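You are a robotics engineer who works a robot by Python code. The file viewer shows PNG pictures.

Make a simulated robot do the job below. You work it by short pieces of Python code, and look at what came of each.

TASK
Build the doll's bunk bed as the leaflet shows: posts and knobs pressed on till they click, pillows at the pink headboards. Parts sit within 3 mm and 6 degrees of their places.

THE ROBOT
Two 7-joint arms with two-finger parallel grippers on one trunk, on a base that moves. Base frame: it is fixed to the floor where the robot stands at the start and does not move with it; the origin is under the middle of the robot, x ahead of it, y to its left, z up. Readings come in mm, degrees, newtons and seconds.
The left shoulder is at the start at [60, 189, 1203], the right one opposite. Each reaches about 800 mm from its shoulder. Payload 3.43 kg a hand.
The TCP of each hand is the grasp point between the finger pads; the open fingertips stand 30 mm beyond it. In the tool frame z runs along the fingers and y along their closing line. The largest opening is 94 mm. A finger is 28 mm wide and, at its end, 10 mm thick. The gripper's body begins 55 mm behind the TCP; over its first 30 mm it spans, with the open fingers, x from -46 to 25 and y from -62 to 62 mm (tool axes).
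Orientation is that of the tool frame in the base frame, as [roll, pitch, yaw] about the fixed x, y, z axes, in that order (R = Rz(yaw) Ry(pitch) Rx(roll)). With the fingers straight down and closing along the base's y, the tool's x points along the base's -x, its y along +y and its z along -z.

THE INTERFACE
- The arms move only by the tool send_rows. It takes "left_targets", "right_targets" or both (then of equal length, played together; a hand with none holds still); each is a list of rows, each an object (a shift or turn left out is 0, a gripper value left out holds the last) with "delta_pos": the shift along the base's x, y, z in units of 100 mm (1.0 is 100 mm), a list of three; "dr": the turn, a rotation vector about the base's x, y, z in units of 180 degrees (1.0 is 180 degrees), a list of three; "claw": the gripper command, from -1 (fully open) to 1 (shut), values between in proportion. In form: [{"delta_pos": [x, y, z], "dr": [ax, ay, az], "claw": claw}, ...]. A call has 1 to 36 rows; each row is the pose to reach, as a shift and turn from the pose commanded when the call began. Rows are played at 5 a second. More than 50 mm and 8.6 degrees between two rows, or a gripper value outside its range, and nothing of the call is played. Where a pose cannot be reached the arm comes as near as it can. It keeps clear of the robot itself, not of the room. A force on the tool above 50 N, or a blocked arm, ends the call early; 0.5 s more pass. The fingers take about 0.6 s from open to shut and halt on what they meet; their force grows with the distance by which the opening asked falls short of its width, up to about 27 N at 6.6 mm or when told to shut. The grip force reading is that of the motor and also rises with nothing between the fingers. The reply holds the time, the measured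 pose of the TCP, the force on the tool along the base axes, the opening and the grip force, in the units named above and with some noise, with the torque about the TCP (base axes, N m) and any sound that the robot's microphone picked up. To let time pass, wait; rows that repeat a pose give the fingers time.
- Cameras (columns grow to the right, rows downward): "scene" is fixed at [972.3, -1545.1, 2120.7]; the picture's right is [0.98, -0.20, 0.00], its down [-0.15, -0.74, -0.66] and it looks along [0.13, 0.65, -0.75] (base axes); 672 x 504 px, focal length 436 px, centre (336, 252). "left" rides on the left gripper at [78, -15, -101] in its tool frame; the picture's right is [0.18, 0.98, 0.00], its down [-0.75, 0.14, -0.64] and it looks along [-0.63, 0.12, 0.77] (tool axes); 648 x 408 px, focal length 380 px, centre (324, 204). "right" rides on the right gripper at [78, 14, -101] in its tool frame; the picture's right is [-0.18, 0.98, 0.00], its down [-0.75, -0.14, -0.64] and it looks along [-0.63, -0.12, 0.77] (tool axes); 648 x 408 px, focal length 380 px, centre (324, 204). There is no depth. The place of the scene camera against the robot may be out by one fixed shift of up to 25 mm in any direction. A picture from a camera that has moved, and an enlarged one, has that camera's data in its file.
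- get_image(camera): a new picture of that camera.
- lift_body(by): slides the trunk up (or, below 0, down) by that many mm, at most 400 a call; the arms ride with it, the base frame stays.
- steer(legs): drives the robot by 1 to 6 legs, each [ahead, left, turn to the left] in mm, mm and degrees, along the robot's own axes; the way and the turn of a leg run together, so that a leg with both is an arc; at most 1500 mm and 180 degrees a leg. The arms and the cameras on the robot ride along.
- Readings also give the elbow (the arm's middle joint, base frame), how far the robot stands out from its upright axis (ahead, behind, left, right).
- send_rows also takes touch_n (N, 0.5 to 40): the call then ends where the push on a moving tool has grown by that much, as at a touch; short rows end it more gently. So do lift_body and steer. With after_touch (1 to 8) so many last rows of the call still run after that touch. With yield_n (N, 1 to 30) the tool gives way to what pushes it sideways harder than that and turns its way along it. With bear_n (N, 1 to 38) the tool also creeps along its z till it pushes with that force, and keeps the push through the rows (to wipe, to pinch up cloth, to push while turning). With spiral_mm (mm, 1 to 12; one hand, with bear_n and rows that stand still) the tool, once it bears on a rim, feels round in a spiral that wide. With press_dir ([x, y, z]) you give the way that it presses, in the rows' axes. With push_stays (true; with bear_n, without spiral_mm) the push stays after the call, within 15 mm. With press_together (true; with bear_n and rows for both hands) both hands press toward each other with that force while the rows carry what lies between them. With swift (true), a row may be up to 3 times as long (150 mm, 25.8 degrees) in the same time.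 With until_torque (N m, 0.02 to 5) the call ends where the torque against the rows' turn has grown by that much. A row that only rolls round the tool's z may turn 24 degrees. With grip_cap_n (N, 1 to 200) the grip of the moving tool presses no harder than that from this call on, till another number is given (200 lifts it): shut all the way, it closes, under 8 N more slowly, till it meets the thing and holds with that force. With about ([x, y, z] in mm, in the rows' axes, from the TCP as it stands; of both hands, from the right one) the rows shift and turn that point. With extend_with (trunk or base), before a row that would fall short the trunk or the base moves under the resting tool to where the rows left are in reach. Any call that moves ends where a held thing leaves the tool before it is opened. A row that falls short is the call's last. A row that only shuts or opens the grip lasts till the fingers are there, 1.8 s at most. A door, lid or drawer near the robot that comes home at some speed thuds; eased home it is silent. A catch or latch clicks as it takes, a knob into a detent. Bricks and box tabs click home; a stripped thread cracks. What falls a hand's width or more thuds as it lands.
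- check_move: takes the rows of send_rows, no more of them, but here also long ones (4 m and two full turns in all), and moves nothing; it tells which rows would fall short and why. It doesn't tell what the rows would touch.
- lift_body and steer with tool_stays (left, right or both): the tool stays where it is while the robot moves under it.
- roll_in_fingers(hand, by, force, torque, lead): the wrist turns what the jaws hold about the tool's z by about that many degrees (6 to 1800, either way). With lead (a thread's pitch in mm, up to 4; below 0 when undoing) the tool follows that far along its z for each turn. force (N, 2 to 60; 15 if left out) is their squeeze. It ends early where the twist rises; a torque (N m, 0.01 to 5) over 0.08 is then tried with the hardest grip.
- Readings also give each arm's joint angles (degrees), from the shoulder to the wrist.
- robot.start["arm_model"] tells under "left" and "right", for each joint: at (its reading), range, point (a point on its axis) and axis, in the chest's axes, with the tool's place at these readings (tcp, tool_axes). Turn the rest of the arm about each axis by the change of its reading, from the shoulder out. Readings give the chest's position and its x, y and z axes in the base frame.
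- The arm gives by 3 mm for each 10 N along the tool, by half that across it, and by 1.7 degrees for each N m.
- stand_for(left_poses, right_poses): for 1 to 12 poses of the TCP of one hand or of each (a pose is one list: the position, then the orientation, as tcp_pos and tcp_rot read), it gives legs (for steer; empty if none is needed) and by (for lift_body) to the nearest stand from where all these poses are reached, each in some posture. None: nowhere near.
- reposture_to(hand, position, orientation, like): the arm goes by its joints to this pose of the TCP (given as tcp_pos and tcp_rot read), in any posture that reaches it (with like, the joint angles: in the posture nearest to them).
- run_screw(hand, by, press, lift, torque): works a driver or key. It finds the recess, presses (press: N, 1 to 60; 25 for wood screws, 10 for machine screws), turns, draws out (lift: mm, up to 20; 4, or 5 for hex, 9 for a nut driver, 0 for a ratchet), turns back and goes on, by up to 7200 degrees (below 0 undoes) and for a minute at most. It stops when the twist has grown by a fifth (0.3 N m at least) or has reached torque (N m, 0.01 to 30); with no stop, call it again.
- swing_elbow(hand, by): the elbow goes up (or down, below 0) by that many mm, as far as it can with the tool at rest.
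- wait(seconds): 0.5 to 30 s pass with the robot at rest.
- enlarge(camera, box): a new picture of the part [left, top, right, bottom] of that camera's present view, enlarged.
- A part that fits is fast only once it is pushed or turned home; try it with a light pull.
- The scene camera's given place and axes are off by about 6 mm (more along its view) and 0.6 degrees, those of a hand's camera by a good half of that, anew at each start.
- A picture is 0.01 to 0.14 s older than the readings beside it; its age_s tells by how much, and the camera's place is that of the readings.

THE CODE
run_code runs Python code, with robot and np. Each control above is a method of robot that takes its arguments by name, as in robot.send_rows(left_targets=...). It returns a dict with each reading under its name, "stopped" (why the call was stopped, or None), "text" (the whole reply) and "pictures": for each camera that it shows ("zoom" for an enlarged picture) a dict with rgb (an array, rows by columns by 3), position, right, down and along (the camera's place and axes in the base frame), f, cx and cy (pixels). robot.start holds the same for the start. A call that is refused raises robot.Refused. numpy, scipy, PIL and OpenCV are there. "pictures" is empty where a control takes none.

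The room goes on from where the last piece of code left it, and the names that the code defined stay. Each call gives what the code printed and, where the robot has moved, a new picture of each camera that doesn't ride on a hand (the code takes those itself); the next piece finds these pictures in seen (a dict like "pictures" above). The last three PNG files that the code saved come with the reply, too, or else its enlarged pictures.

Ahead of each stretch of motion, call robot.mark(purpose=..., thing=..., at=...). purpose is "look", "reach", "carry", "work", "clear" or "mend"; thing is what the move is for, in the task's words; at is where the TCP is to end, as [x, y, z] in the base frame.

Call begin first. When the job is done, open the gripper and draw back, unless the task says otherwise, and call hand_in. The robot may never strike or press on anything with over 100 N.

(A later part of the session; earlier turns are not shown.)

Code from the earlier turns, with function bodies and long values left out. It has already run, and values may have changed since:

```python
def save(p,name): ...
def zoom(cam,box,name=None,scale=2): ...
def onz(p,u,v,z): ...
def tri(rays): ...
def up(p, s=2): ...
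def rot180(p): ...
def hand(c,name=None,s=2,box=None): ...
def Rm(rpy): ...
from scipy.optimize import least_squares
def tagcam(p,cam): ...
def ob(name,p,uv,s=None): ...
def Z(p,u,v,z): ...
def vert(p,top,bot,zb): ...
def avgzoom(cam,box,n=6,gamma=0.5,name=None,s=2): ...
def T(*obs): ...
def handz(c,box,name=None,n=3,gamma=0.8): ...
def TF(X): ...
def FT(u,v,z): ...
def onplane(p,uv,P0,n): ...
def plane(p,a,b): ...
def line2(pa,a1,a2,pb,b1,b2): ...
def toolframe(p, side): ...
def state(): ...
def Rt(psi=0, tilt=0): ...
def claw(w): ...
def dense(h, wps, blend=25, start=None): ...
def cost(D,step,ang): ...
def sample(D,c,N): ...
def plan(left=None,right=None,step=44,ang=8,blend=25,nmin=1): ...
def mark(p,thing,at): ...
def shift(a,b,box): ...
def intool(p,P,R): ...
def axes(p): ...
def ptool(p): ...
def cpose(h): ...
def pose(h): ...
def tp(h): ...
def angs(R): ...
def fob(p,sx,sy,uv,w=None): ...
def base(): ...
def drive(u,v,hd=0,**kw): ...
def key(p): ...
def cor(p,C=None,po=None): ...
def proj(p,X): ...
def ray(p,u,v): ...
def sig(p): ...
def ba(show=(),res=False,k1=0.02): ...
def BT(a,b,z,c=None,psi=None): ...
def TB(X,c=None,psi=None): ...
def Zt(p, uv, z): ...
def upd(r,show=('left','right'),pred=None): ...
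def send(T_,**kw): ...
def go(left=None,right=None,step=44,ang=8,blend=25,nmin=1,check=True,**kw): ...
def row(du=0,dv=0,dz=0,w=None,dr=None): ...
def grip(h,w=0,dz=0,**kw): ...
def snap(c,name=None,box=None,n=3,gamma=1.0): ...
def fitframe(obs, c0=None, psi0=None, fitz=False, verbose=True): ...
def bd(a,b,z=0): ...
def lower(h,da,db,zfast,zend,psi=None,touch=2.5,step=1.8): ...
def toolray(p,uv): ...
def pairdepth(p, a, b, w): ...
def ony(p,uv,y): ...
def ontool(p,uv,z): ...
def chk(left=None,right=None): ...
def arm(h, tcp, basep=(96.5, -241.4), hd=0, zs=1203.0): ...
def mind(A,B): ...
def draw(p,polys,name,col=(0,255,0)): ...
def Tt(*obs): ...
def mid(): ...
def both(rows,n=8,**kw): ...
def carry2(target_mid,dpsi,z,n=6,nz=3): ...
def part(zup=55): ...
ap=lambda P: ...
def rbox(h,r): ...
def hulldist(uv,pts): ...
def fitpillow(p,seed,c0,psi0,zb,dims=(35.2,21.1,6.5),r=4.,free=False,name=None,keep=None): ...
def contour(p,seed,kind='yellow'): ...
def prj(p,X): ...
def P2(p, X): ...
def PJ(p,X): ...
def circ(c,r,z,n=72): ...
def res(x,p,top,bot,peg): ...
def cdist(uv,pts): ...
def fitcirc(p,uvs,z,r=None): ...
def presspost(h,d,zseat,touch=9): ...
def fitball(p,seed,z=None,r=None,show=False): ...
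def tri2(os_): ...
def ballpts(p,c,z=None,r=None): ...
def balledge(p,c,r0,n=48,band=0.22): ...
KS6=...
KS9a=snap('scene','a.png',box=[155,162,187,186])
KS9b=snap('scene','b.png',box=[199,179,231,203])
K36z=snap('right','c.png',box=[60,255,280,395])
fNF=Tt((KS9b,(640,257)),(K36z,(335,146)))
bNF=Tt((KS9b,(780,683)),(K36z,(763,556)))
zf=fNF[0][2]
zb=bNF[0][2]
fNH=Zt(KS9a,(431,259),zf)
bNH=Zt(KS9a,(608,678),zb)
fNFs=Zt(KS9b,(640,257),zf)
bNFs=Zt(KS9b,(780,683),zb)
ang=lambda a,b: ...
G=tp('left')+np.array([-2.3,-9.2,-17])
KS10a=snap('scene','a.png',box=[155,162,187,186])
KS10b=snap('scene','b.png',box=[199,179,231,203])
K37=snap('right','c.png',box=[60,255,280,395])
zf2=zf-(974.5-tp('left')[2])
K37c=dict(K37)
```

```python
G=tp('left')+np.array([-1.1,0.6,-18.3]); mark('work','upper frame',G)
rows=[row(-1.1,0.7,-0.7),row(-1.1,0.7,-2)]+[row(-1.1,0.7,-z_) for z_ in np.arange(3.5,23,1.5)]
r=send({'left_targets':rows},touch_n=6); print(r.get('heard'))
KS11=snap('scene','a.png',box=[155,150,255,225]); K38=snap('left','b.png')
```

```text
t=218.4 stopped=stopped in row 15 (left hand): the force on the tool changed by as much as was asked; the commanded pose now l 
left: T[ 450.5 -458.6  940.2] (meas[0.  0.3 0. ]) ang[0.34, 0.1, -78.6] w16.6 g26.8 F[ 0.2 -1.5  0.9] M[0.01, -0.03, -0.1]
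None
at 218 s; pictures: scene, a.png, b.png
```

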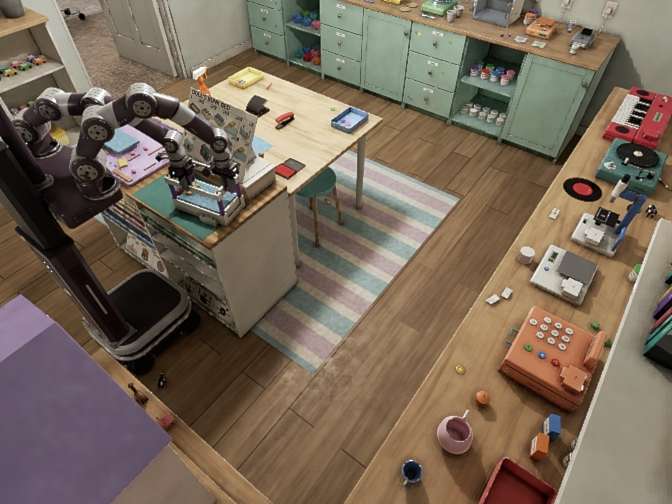

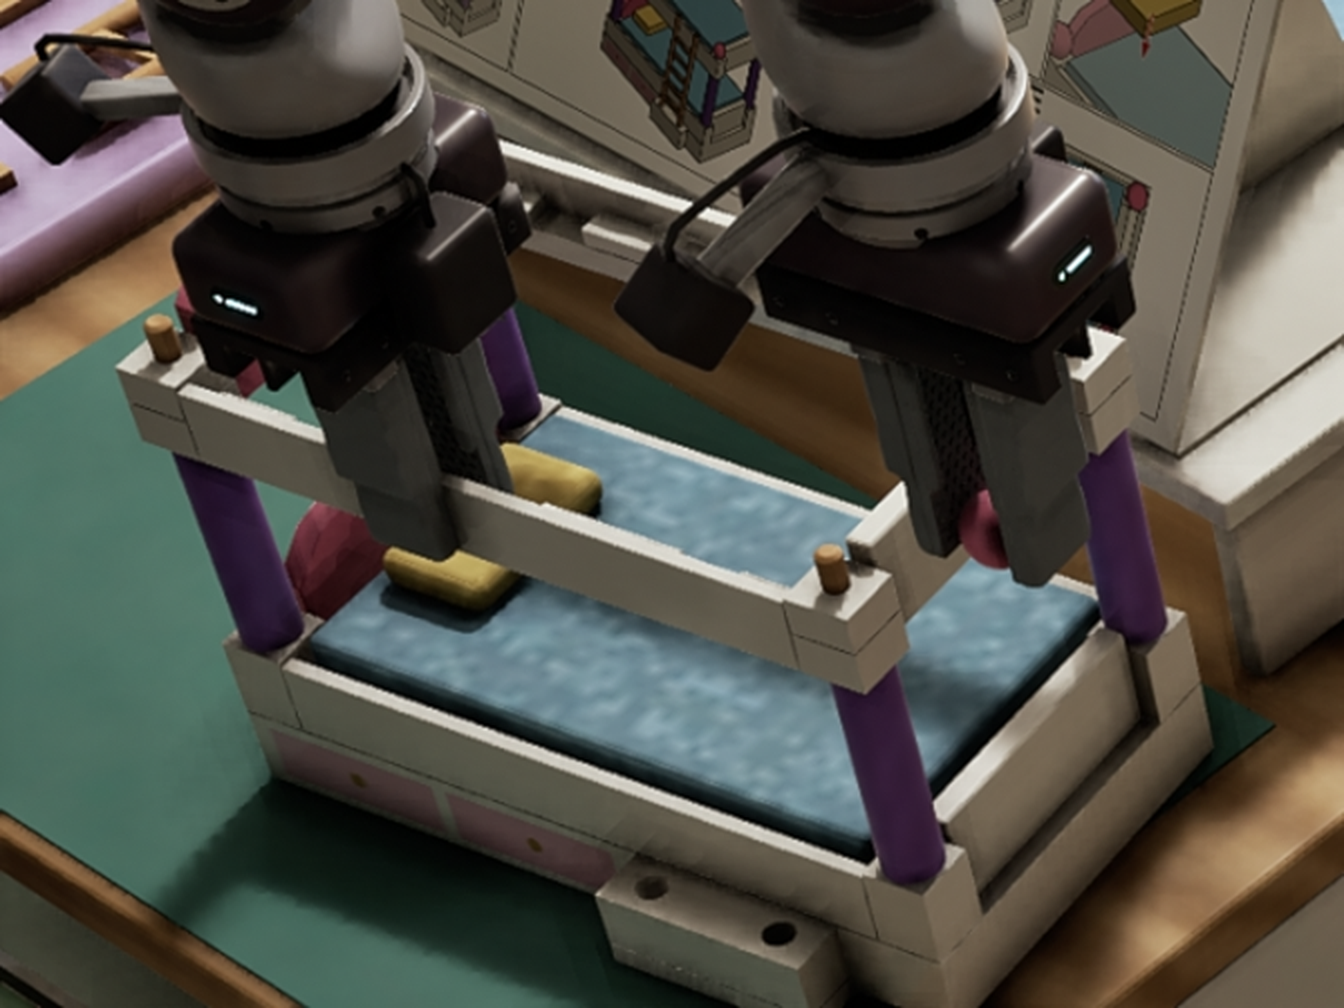

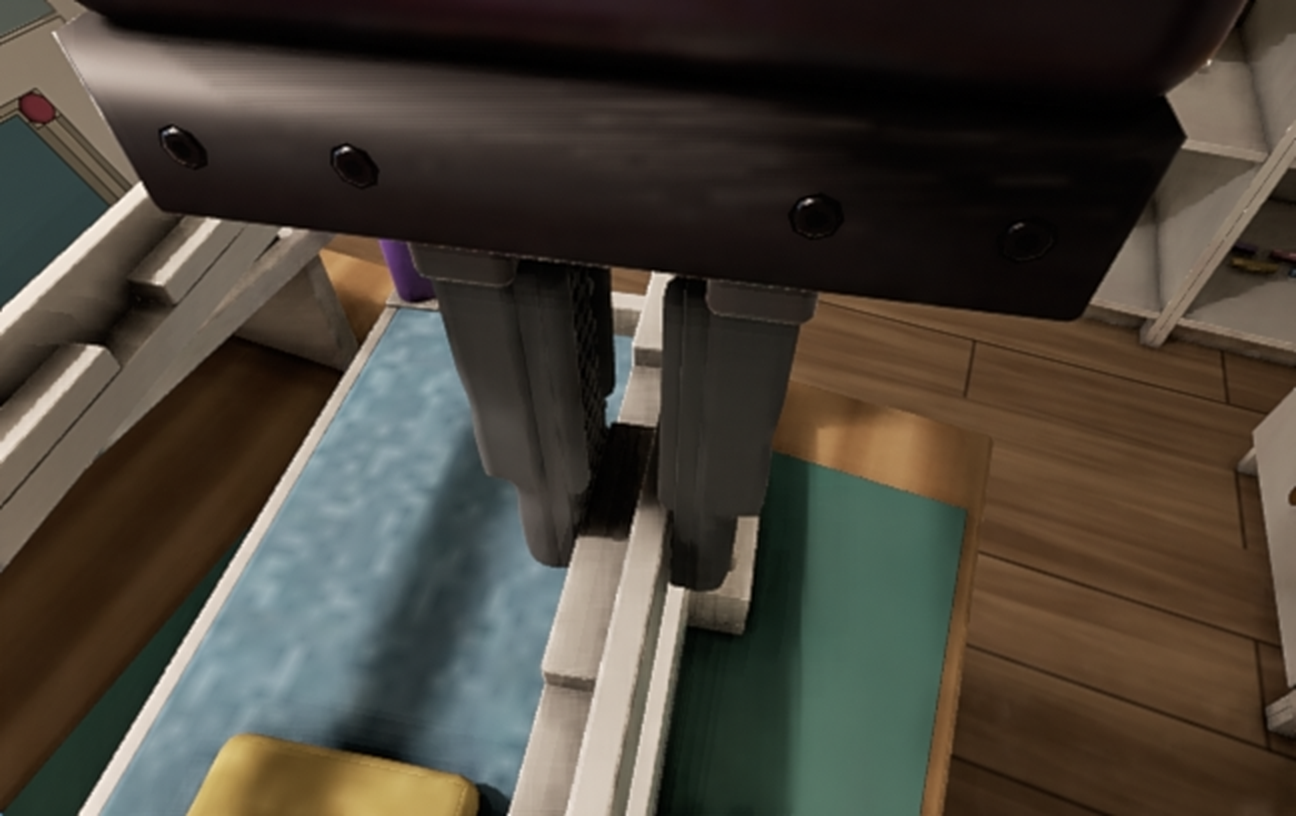

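```python
r=send({'left_targets':[row(dz=-2.5),row(dz=-5),row(dz=-6.5),row(dz=-6.5),row(dz=-6.5)]}); print(r.get('heard'))
```

```text
t=219.4 stopped= {'left_mean force': [-1.46, 0.96, 14.73], 'right_mean force': [0.22, 0.14, -0.07]}
left: T[ 450.5 -458.5  940.1] (meas[0.  0.  0.1]) ang[0.41, 0.1, -78.59] w16.6 g27.1 F[-0.   2.2 15. ] M[0.15, 0.04, -0.08]
None
at 219 s; pictures: scene
```

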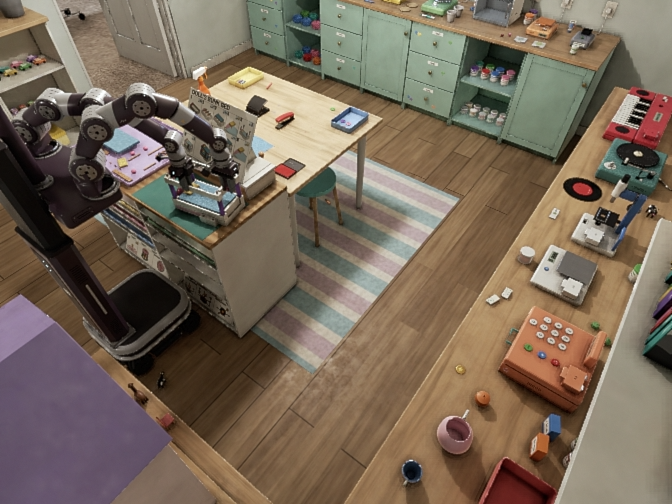

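```python
KS12a=snap('scene','a.png',box=[155,162,187,186]); KS12b=snap('scene','b.png',box=[199,179,231,203]); KS12c=snap('scene','c.png',box=[218,165,250,189])
```

```text
at 219 s; pictures: a.png, b.png, c.png
```

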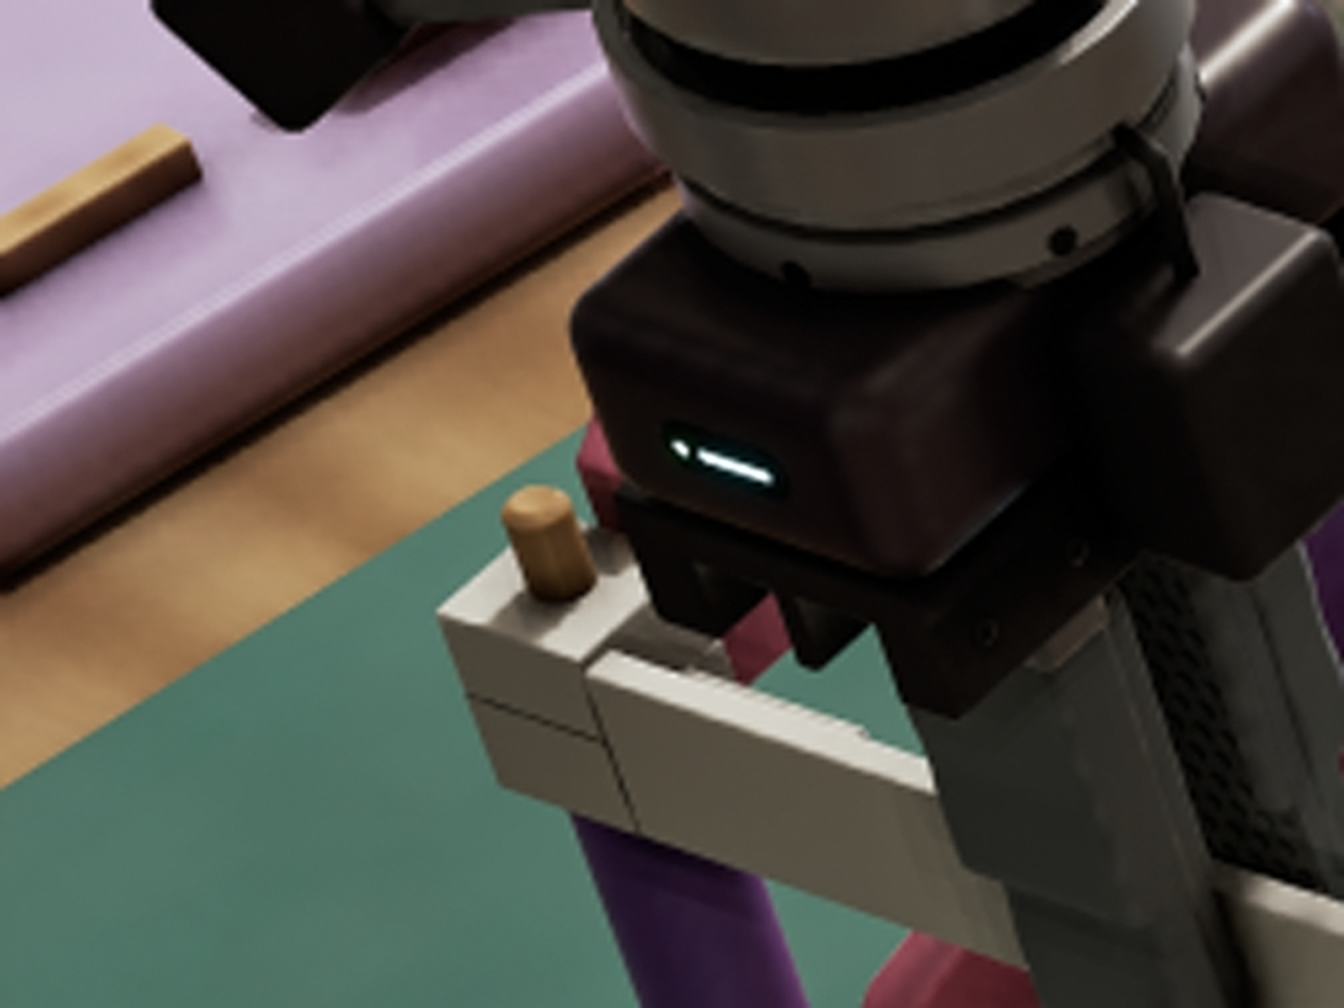

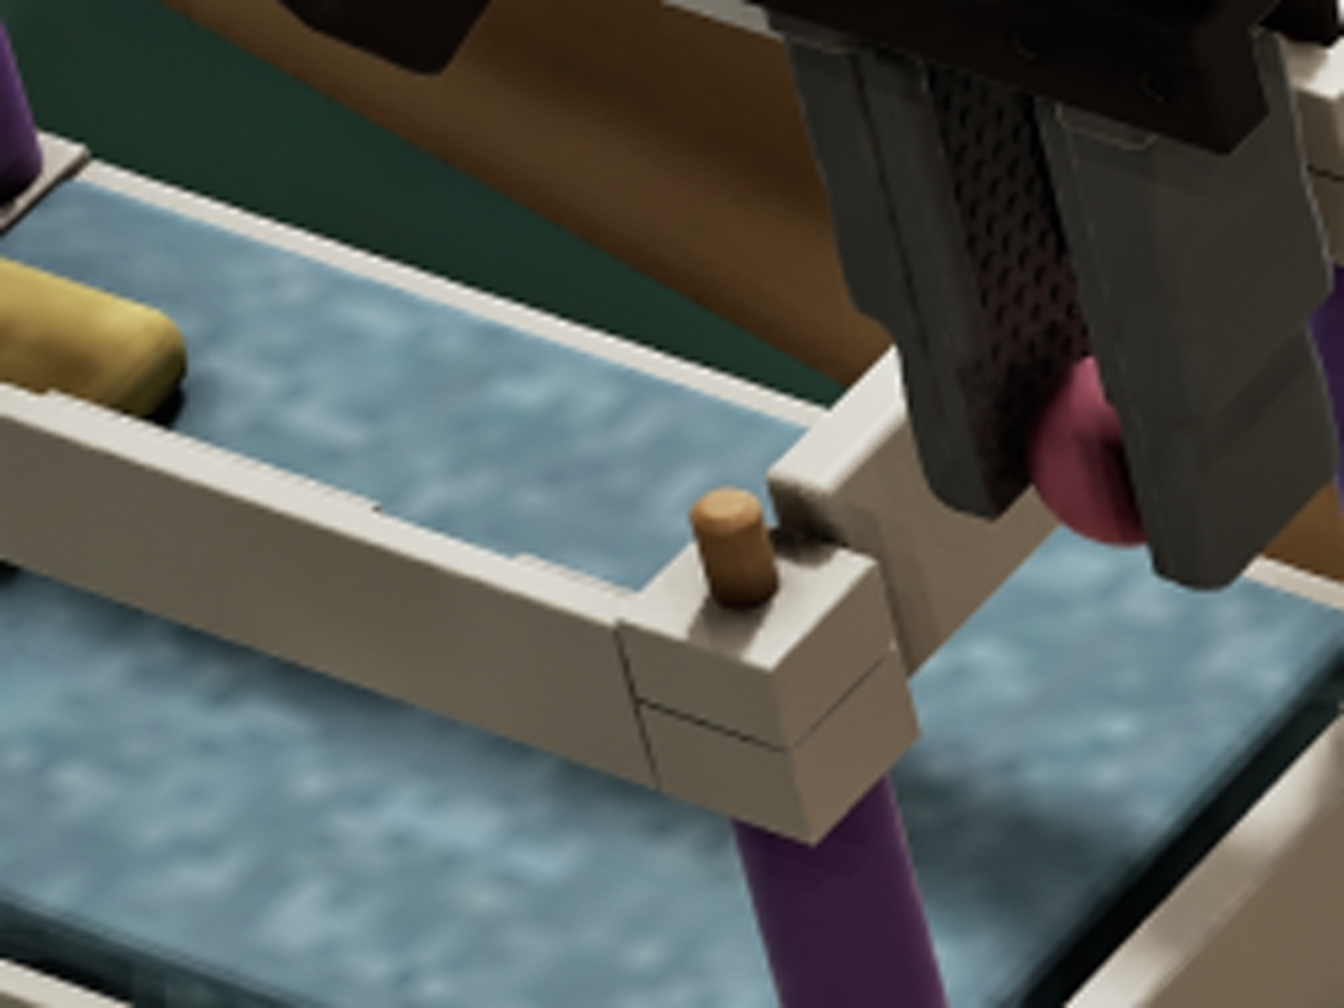

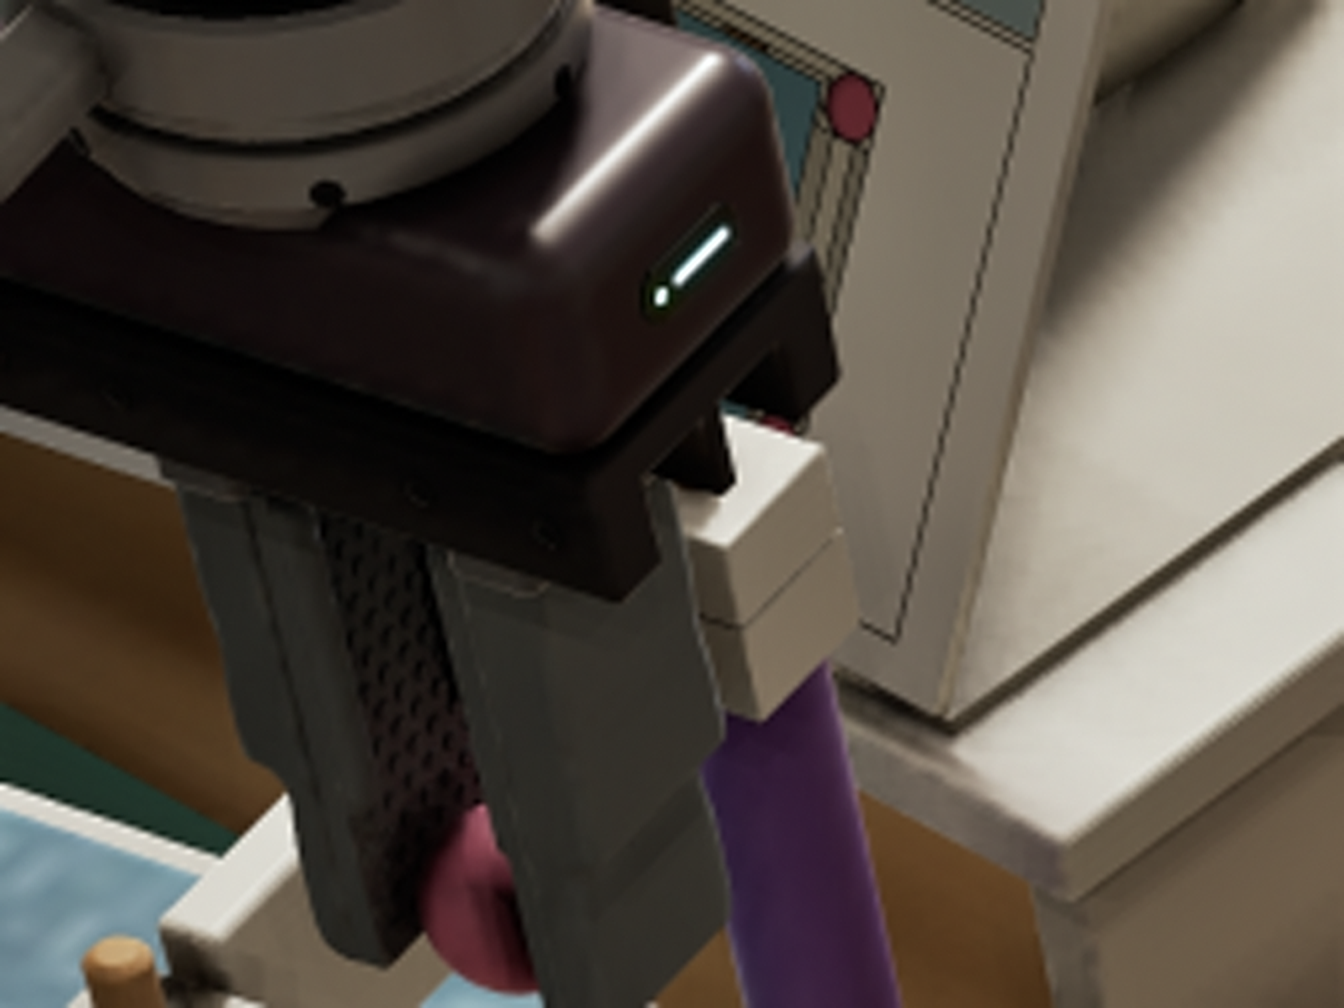

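```python
def onaxis(p,uv,c):
    s=least_squares(lambda z:Zt(p,uv,z[0])[:2]-c[:2],[940.]); return s.x[0].round(2),s.fun.round(2)
print(onaxis(KS12a,(537,503),bNH),onaxis(KS12b,(727,507),bNFs),'post peg top',zb)
# post body top / block bottom corners
print('post top near edge z', onaxis(KS9b,(800,762),bNFs), onaxis(KS9a,(636,758),bNH))
cNF=bNFs[:2]+bd(-11.5,-11.5)[:2]; print('block bottom corner NF',onaxis(KS12b,(814,846),cNF),'top',onaxis(KS12b,(770,668),cNF))
cNH=bNH[:2]+bd(-11.5,11.5)[:2]; print('block bottom corner NH',onaxis(KS12a,(497,785),cNH),'top',onaxis(KS12a,(438,611),cNH))
bFF=Zt(KS6,(1010,282),zb); cFF=bFF[:2]+bd(-11.5,-11.5)[:2]; print('FF',onaxis(KS12c,(761,722),cFF),onaxis(KS12c,(722,546),cFF))
```

```text
(np.float64(948.55), array([-0.7,  0.4])) (np.float64(948.56), array([-0.6,  0.4])) post peg top 918.9141802876003
post top near edge z (np.float64(905.5), array([-0.1,  0.1])) (np.float64(905.32), array([-0.1,  0.1]))
block bottom corner NF (np.float64(905.08), array([-0.9,  0.6])) top (np.float64(935.06), array([-0.6,  0.4]))
block bottom corner NH (np.float64(905.81), array([-1.7,  0.9])) top (np.float64(935.02), array([-1.1,  0.5]))
FF (np.float64(905.59), array([-1. ,  0.7])) (np.float64(935.41), array([-1. ,  0.8]))
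at 219 s; pictures: none, as the robot has not moved
```

```python
mark('clear','upper frame',(450.5,-458.5,1005))
send({'left_targets':[row(dz=4),row(dz=6.2),row(dz=6.2,w=28)]})
tl=tp('left')
FF=np.array([606.6,-584.6,0])
mark('carry','knob',(FF[0],FF[1],989))
go(left=[((tl[0],tl[1],1012),Rt(-78.6),28),((480,-300,1012),Rt(-55),34),((614.8,117.6,870),Rt(11.5),38),((614.8,117.6,845),Rt(11.5),38)],
   right=[((570,-612,1012),Rt(11.3),0),((FF[0],FF[1],1008),Rt(11.3),0),((FF[0],FF[1],989),Rt(11.3),0)],blend=12)
K39=snap('right','a.png',box=[235,215,405,335]); K40=snap('left','b.png',box=[235,250,405,370])
```

```text
t=220.3 stopped= 
left: T[ 450.1 -459.1  938.3] (meas[-0.6 -0.4 -0.1]) ang[0.32, 0.17, -78.63] w27.7 g0.0 F[-0.4  0.3 -0.6] M[0.0, 0.0, 0.01]
t=225.0 stopped= 
left: T[611.5 118.4 846.1] (meas[-0.1  0.   0. ]) ang[-0.24, -0.03, 11.62] w37.5 g0.2 F[1.1 0.5 0.4] M[-0.01, -0.02, -0.02]
right: T[ 606.7 -584.2  989.9] (meas[0.1 0.2 0.4]) ang[0.32, -0.24, 11.27] w22.5 g27.2 F[-0.4 -1.1  0.2] M[-0.02, 0.01, -0.01]
at 225 s; pictures: scene, a.png, b.png
```

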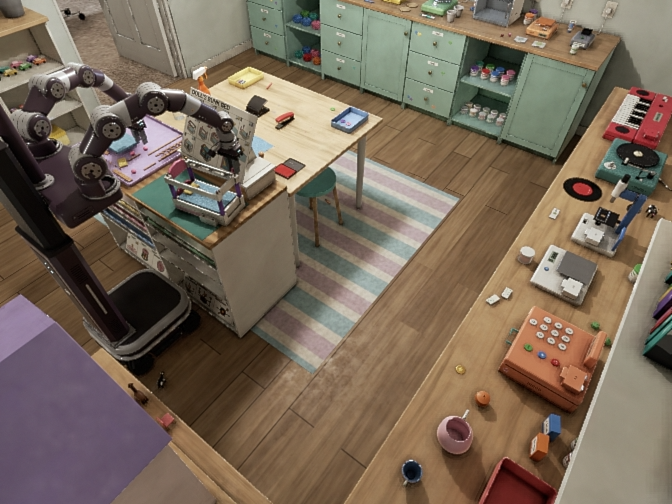

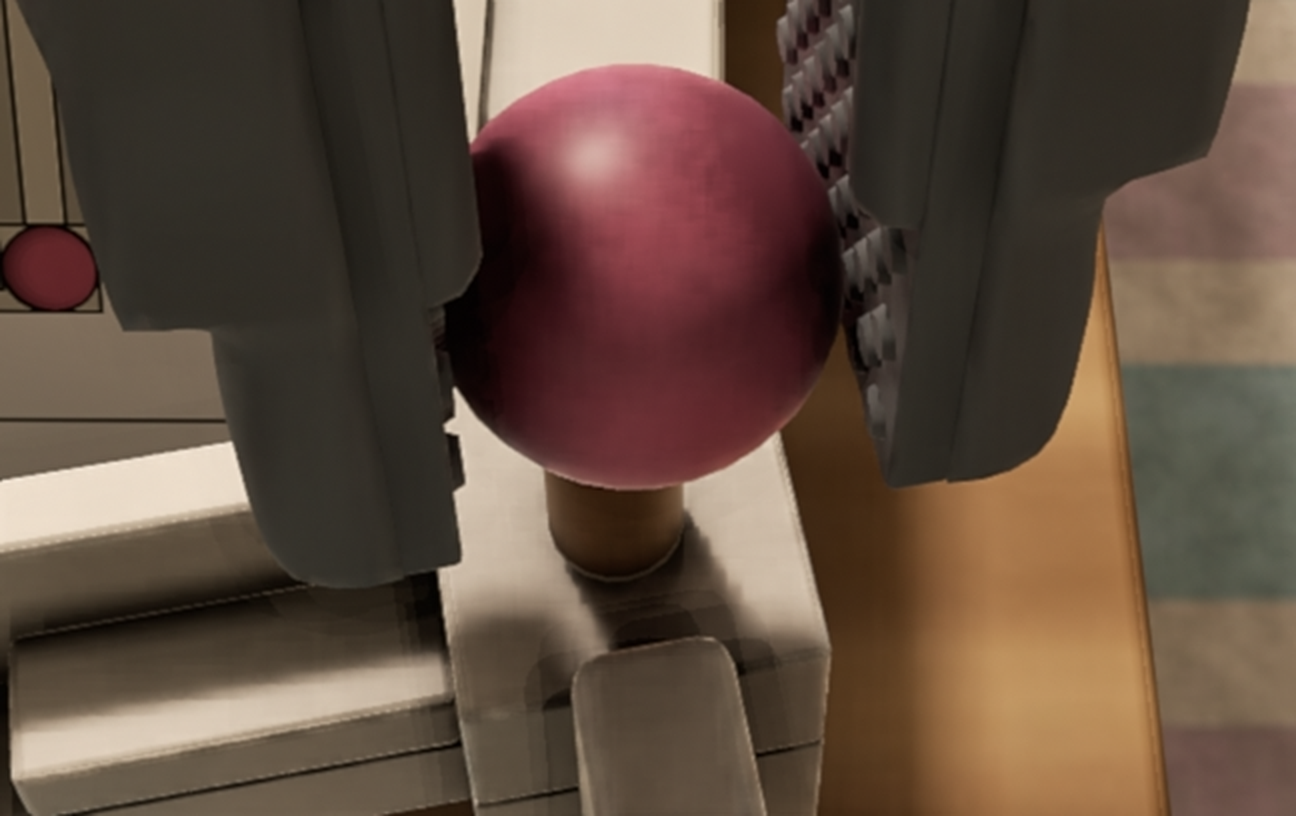

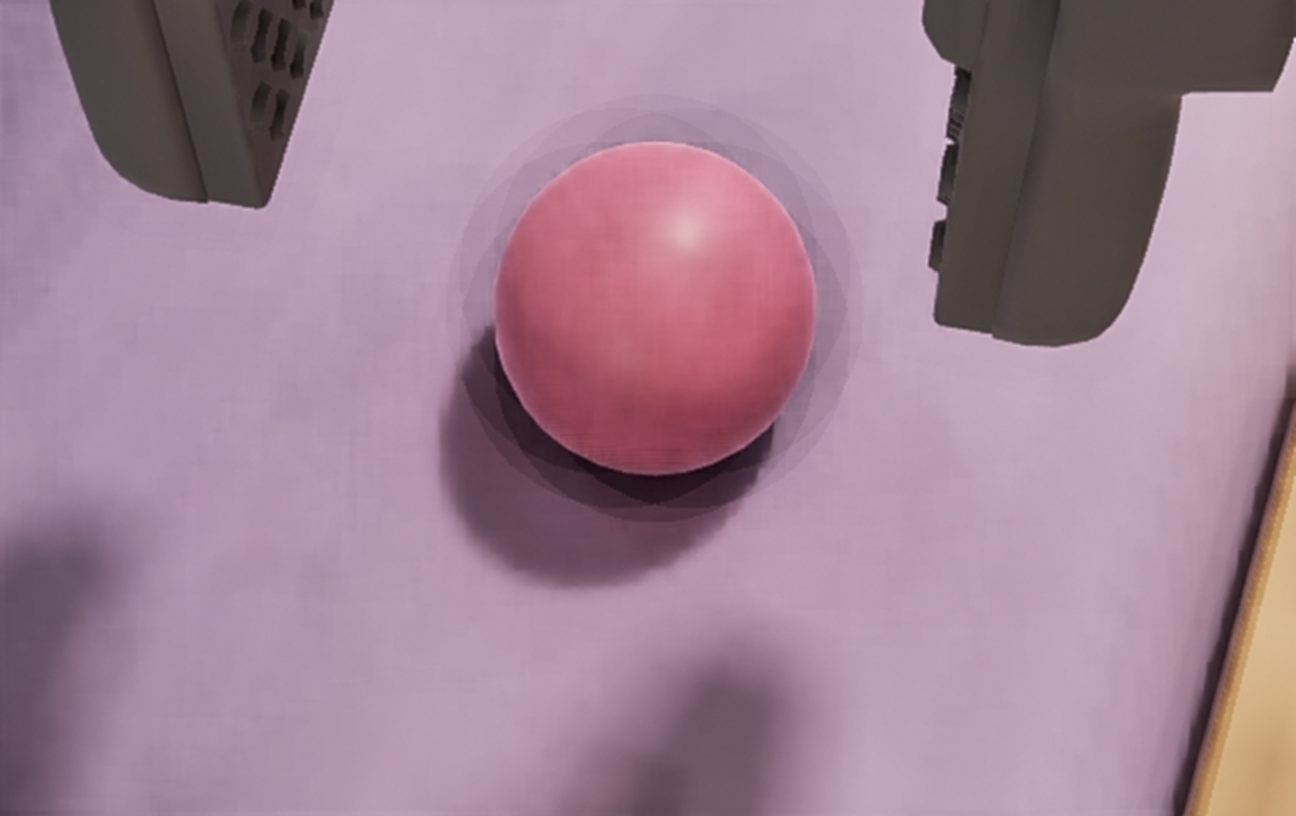

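```python
kb=ballpts(K39,[(640,64),(540,92),(478,145),(760,103),(820,180),(841,270),(818,365),(765,442),(635,489),(545,467),(470,405)],z=tp('right')[2]-24.9); print('knob',kb[:3],tp('right'))
for z_ in (935.5,937,938.5):
    a_,b_=Zt(K39,(459,712),z_),Zt(K39,(831,650),z_)
    print(z_,'peg base',fitcirc(K39,[(549,520),(565,557),(612,578),(660,564),(684,522)],z_,4.45),'side',np.linalg.norm(a_-b_),(a_+b_)/2+bd(11.5,0))
kA=ballpts(K40,balledge(K40,(655,308),163,band=.1),z=773.8); print(kA[:3], ballpts(K40,balledge(K40,(655,308),163,band=.1),r=11.75)[0])
```

```text
knob (array([ 606.4, -584.1,  965. ]), np.float64(11.838032768218806), np.float64(1.3286347045309468)) [ 606.7 -584.2  989.9]
935.5 peg base [ 606.5 -582.3    0. ] side 23.765407259110805 [ 606.4 -582.2  935.5]
937 peg base [ 605.8 -582.4    0. ] side 23.535593230452157 [ 605.7 -582.2  937. ]
938.5 peg base [ 605.1 -582.4    0.1] side 23.305779201793154 [ 605.1 -582.3  938.5]
(array([617.1, 119.5, 773.8]), np.float64(11.772708946974292), np.float64(0.36276964312856286)) [616.9 119.4 774.1]
at 225 s; pictures: none, as the robot has not moved
```

```python
mark('work','knob',(605.6,-582.5,970))
r=presspost('right',(-1.1,1.8),970.0)
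K41=snap('right','a.png',box=[235,215,405,335])
```

```text
t=227.9 stopped= {'heard': 'snap'}
right: T[ 607.8 -582.6  967.6] (meas[ 0.1 -0.1  0.2]) ang[-0.25, -0.1, 11.14] w22.5 g26.8 F[ 1.6 -3.4  7.1] M[-0.03, -0.0, 0.02]
heard snap
at 228 s; pictures: scene, a.png
```

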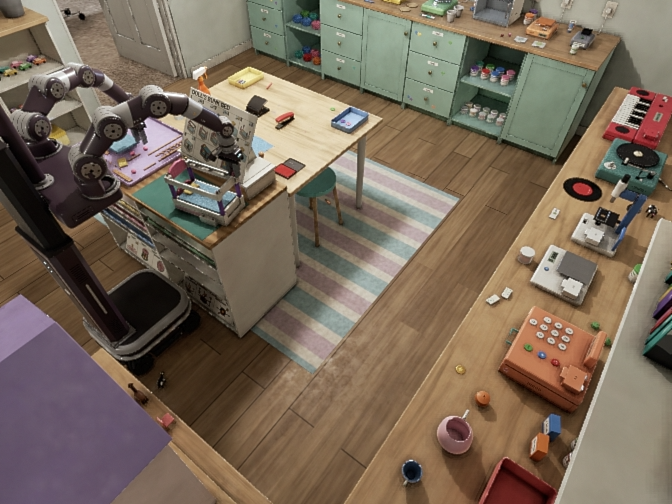

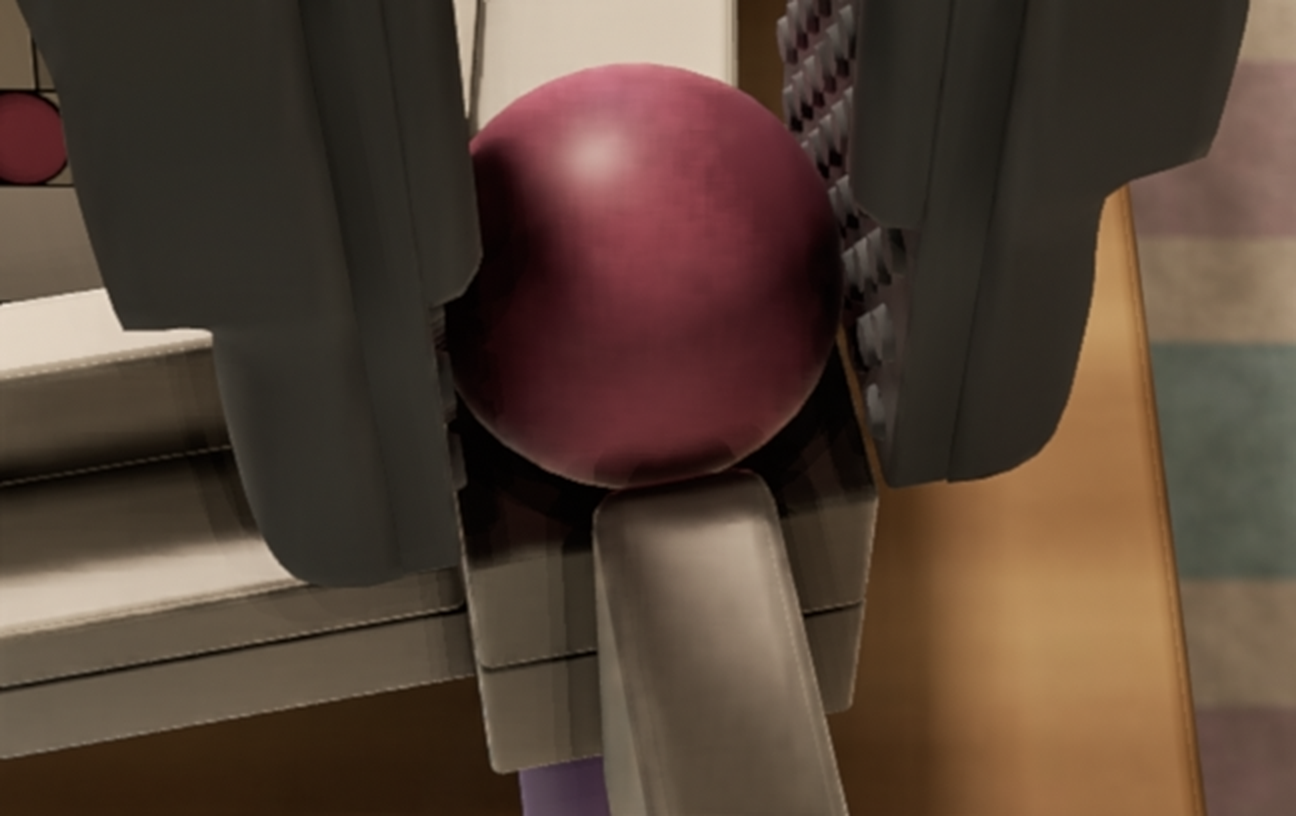

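```python
r=send({'right_targets':[row(dz=2.5),row(dz=4.6),row(dz=4.6),row(dz=4.6)]})
K42=snap('right','a.png',box=[235,215,405,335])
```

```text
t=228.8 stopped= {'left_mean force': [0.29, 0.04, -0.52], 'right_mean force': [3.71, 1.83, 0.6]}
right: T[ 607.8 -582.8  968.2] (meas[ 0.  -0.1 -0.3]) ang[-0.15, -0.02, 11.14] w22.5 g26.9 F[ 3.3 -0.5  0.5] M[0.02, -0.08, -0.03]
at 229 s; pictures: scene, a.png
```

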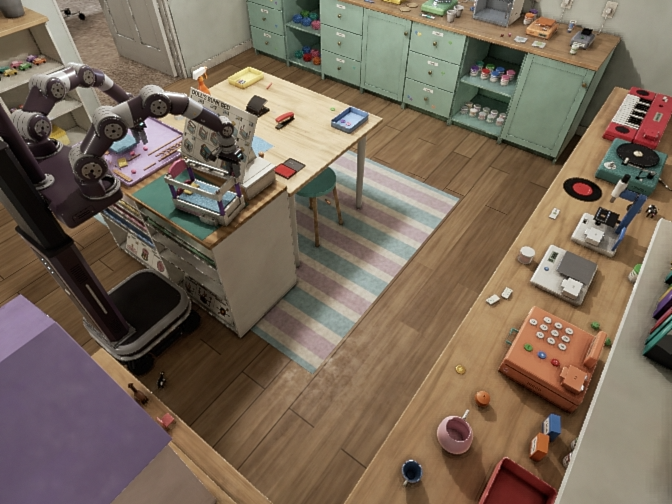

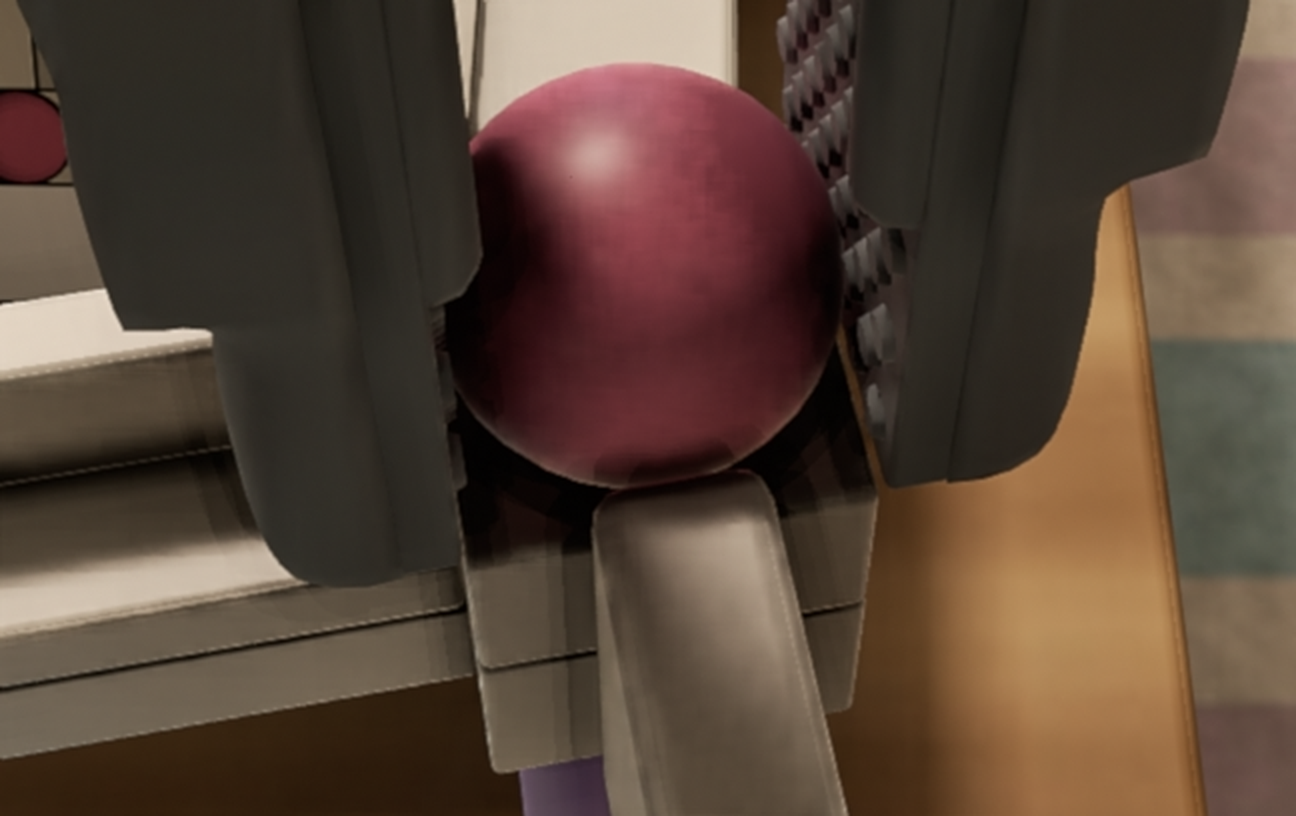

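```python
r=send({'right_targets':[row(0.5,-0.1,1.0),row(0.7,-0.1,2.0),row(0.7,-0.1,2.0),row(0.7,-0.1,2.0)]})
K43=snap('right','a.png',box=[235,215,405,335])
```

```text
t=229.7 stopped= {'left_mean force': [-0.07, -0.11, 0.22], 'right_mean force': [1.97, 2.38, -1.35]}
right: T[ 606.8 -582.8  969.2] (meas[-0.1  0.  -0.7]) ang[0.0, -0.12, 11.3] w22.5 g26.8 F[ 3.6  0.8 -1.1] M[0.1, -0.1, 0.0]
at 230 s; pictures: scene, a.png
```

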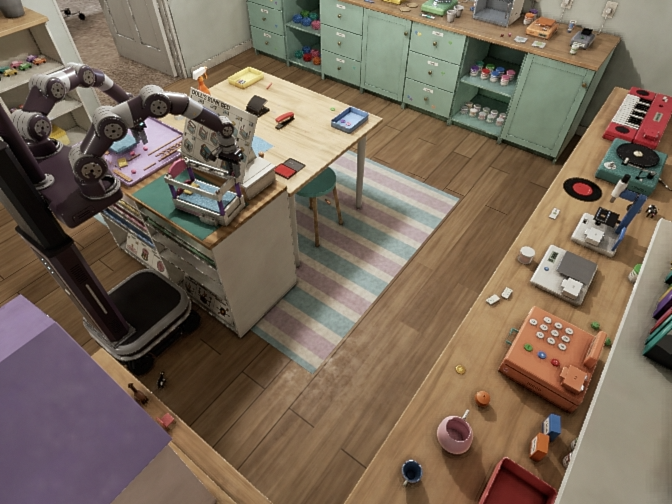

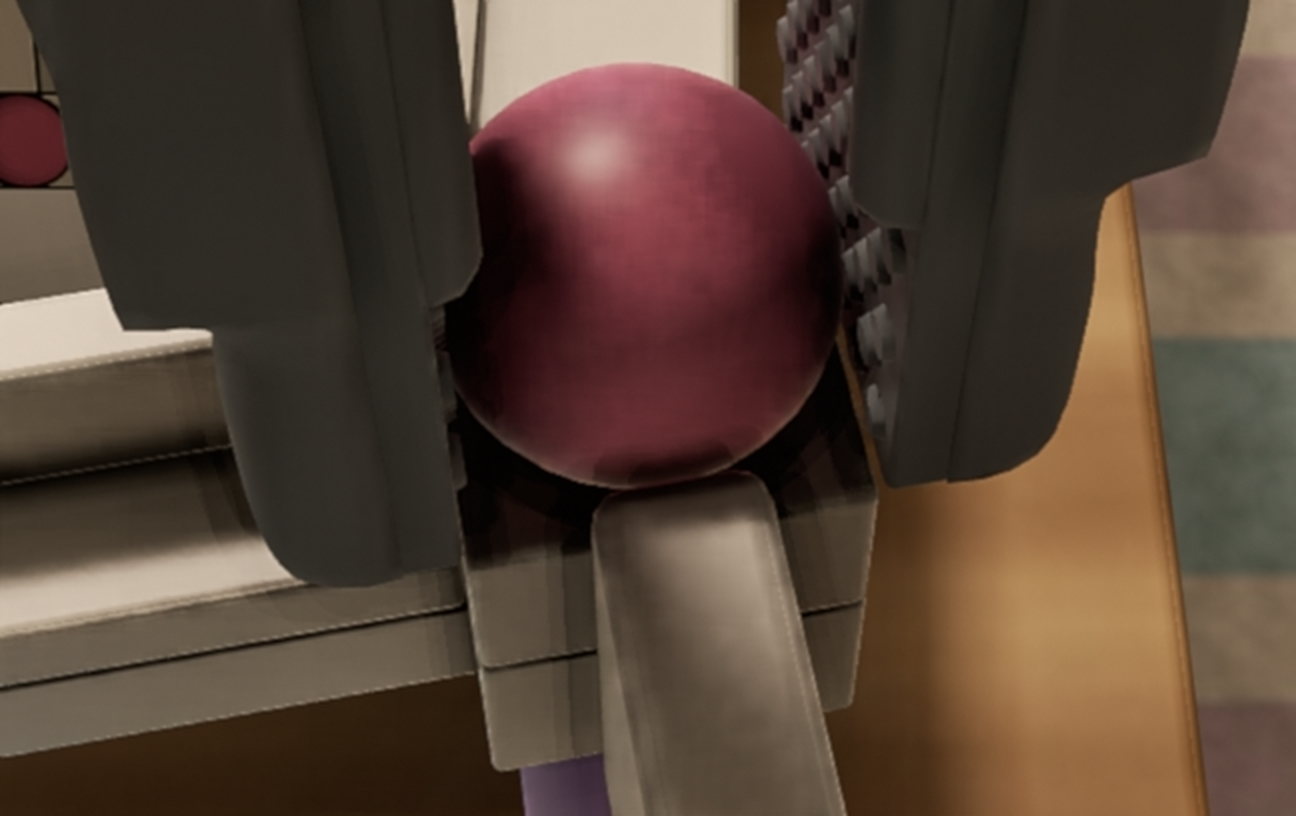

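```python
mark('clear','knob',(607,-583,1015))
send({'right_targets':[row(dz=-2.2),row(dz=-2.2,w=34)]})
t=tp('right')
mark('reach','knob',(617,119.5,798))
go(right=[((t[0],t[1],1015),Rt(11.3),36)],left=[((618.0,119.3,822),Rt(11.5),36),((618.0,119.3,798),Rt(11.5),36)],step=14,blend=8)
K44=snap('left','a.png',box=[220,200,420,340])
```

```text
t=230.7 stopped= 
right: T[ 606.8 -582.9  967.2] (meas[-0.  -0.1  0.3]) ang[0.02, -0.02, 11.27] w34.5 g0.0 F[ 0.1 -0.3 -0.7] M[0.02, -0.02, 0.03]
t=232.4 stopped= 
left: T[618.6 118.6 798.4] (meas[ 0.8 -0.9  0.5]) ang[-0.13, -0.03, 11.67] w36.5 g0.1 F[0.6 0.2 0.5] M[-0.02, 0.01, -0.01]
right: T[ 607.1 -582.7 1015.2] (meas[0.2 0.2 0.2]) ang[0.06, 0.12, 11.21] w36.6 g0.0 F[-0.1 -0.4 -0.1] M[0.01, 0.06, 0.01]
at 232 s; pictures: scene, a.png
```

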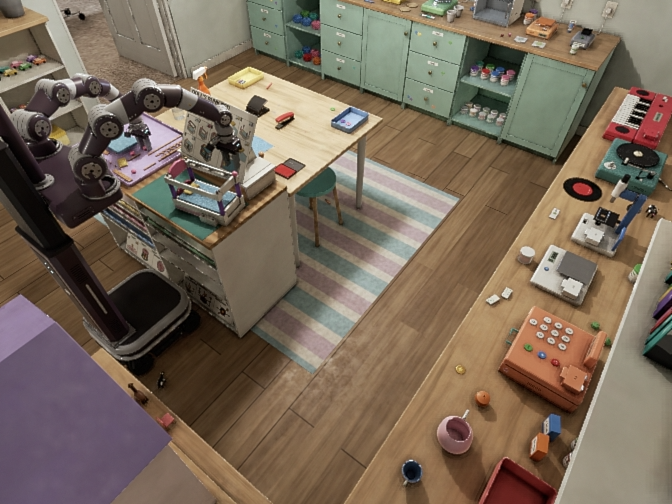

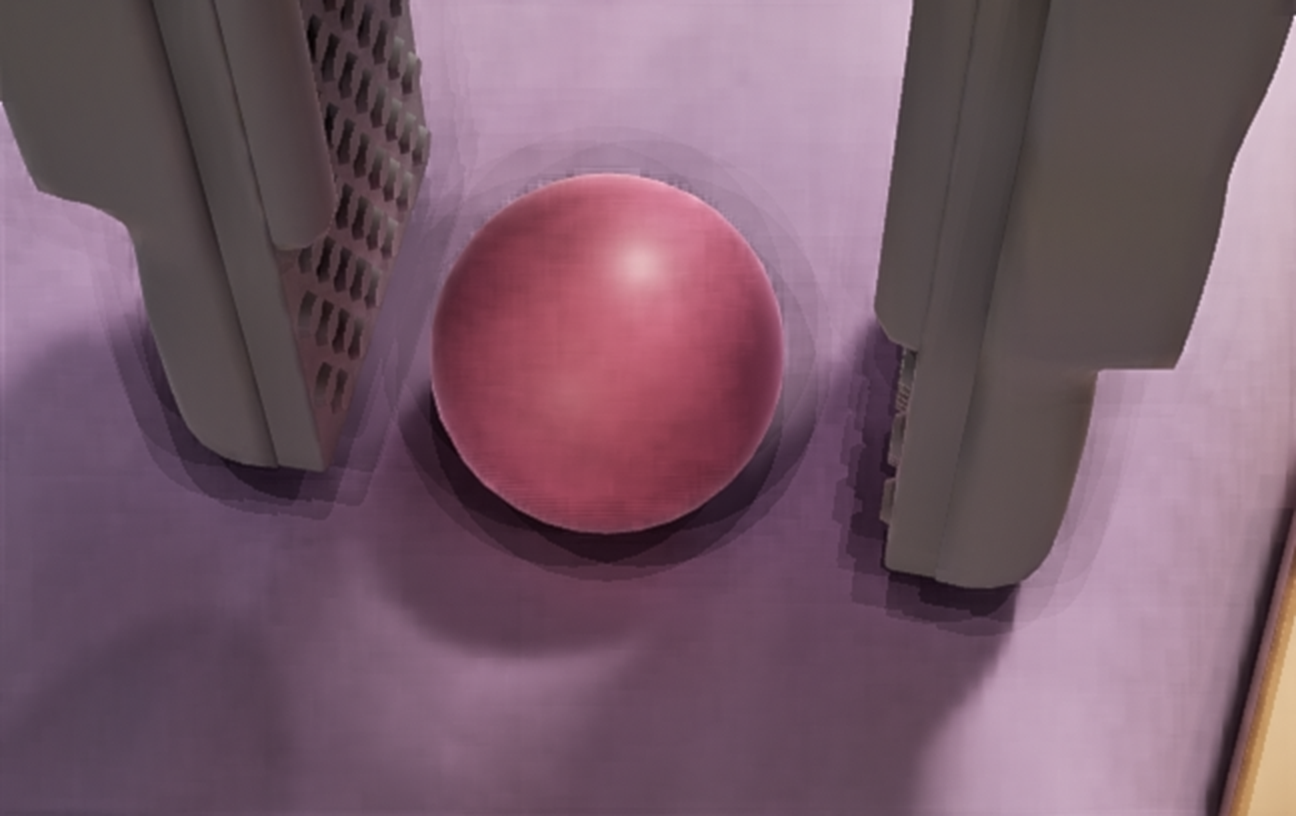

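```python
send({'left_targets':[row(-0.5,1.2,0,w=28),row(-0.5,1.2,0,w=22),row(-0.5,1.2,0,w=0),row(-0.5,1.2,0,w=0)]})
t=tp('left'); OKL=t[2]-773.8
FH=np.array([556.6,-331.8,0])
mark('carry','knob',(FH[0],FH[1],987))
go(left=[((t[0],t[1],835),Rt(11.5),0),((575,-150,1005),Rt(11.3),0),((FH[0],FH[1],1008),Rt(11.3),0),((FH[0],FH[1],987),Rt(11.3),0)],blend=14)
K45=snap('left','a.png',box=[235,215,405,335])
```

```text
t=233.7 stopped= {'left_mean force': [0.35, 0.06, 0.05], 'right_mean force': [-0.1, 0.11, 0.11]}
left: T[618.6 120.1 798.2] (meas[ 0.8  0.4 -0.2]) ang[-0.01, 0.1, 11.66] w22.3 g26.0 F[ 0.5  0.4 -0.2] M[-0.01, -0.0, 0.0]
t=237.4 stopped= 
left: T[ 556.8 -332.2  986.2] (meas[ 0. -0. -0.]) ang[0.13, 0.08, 11.05] w22.3 g25.6 F[-0.2 -0.1  0.1] M[-0.01, 0.01, -0.02]
at 237 s; pictures: scene, a.png
```

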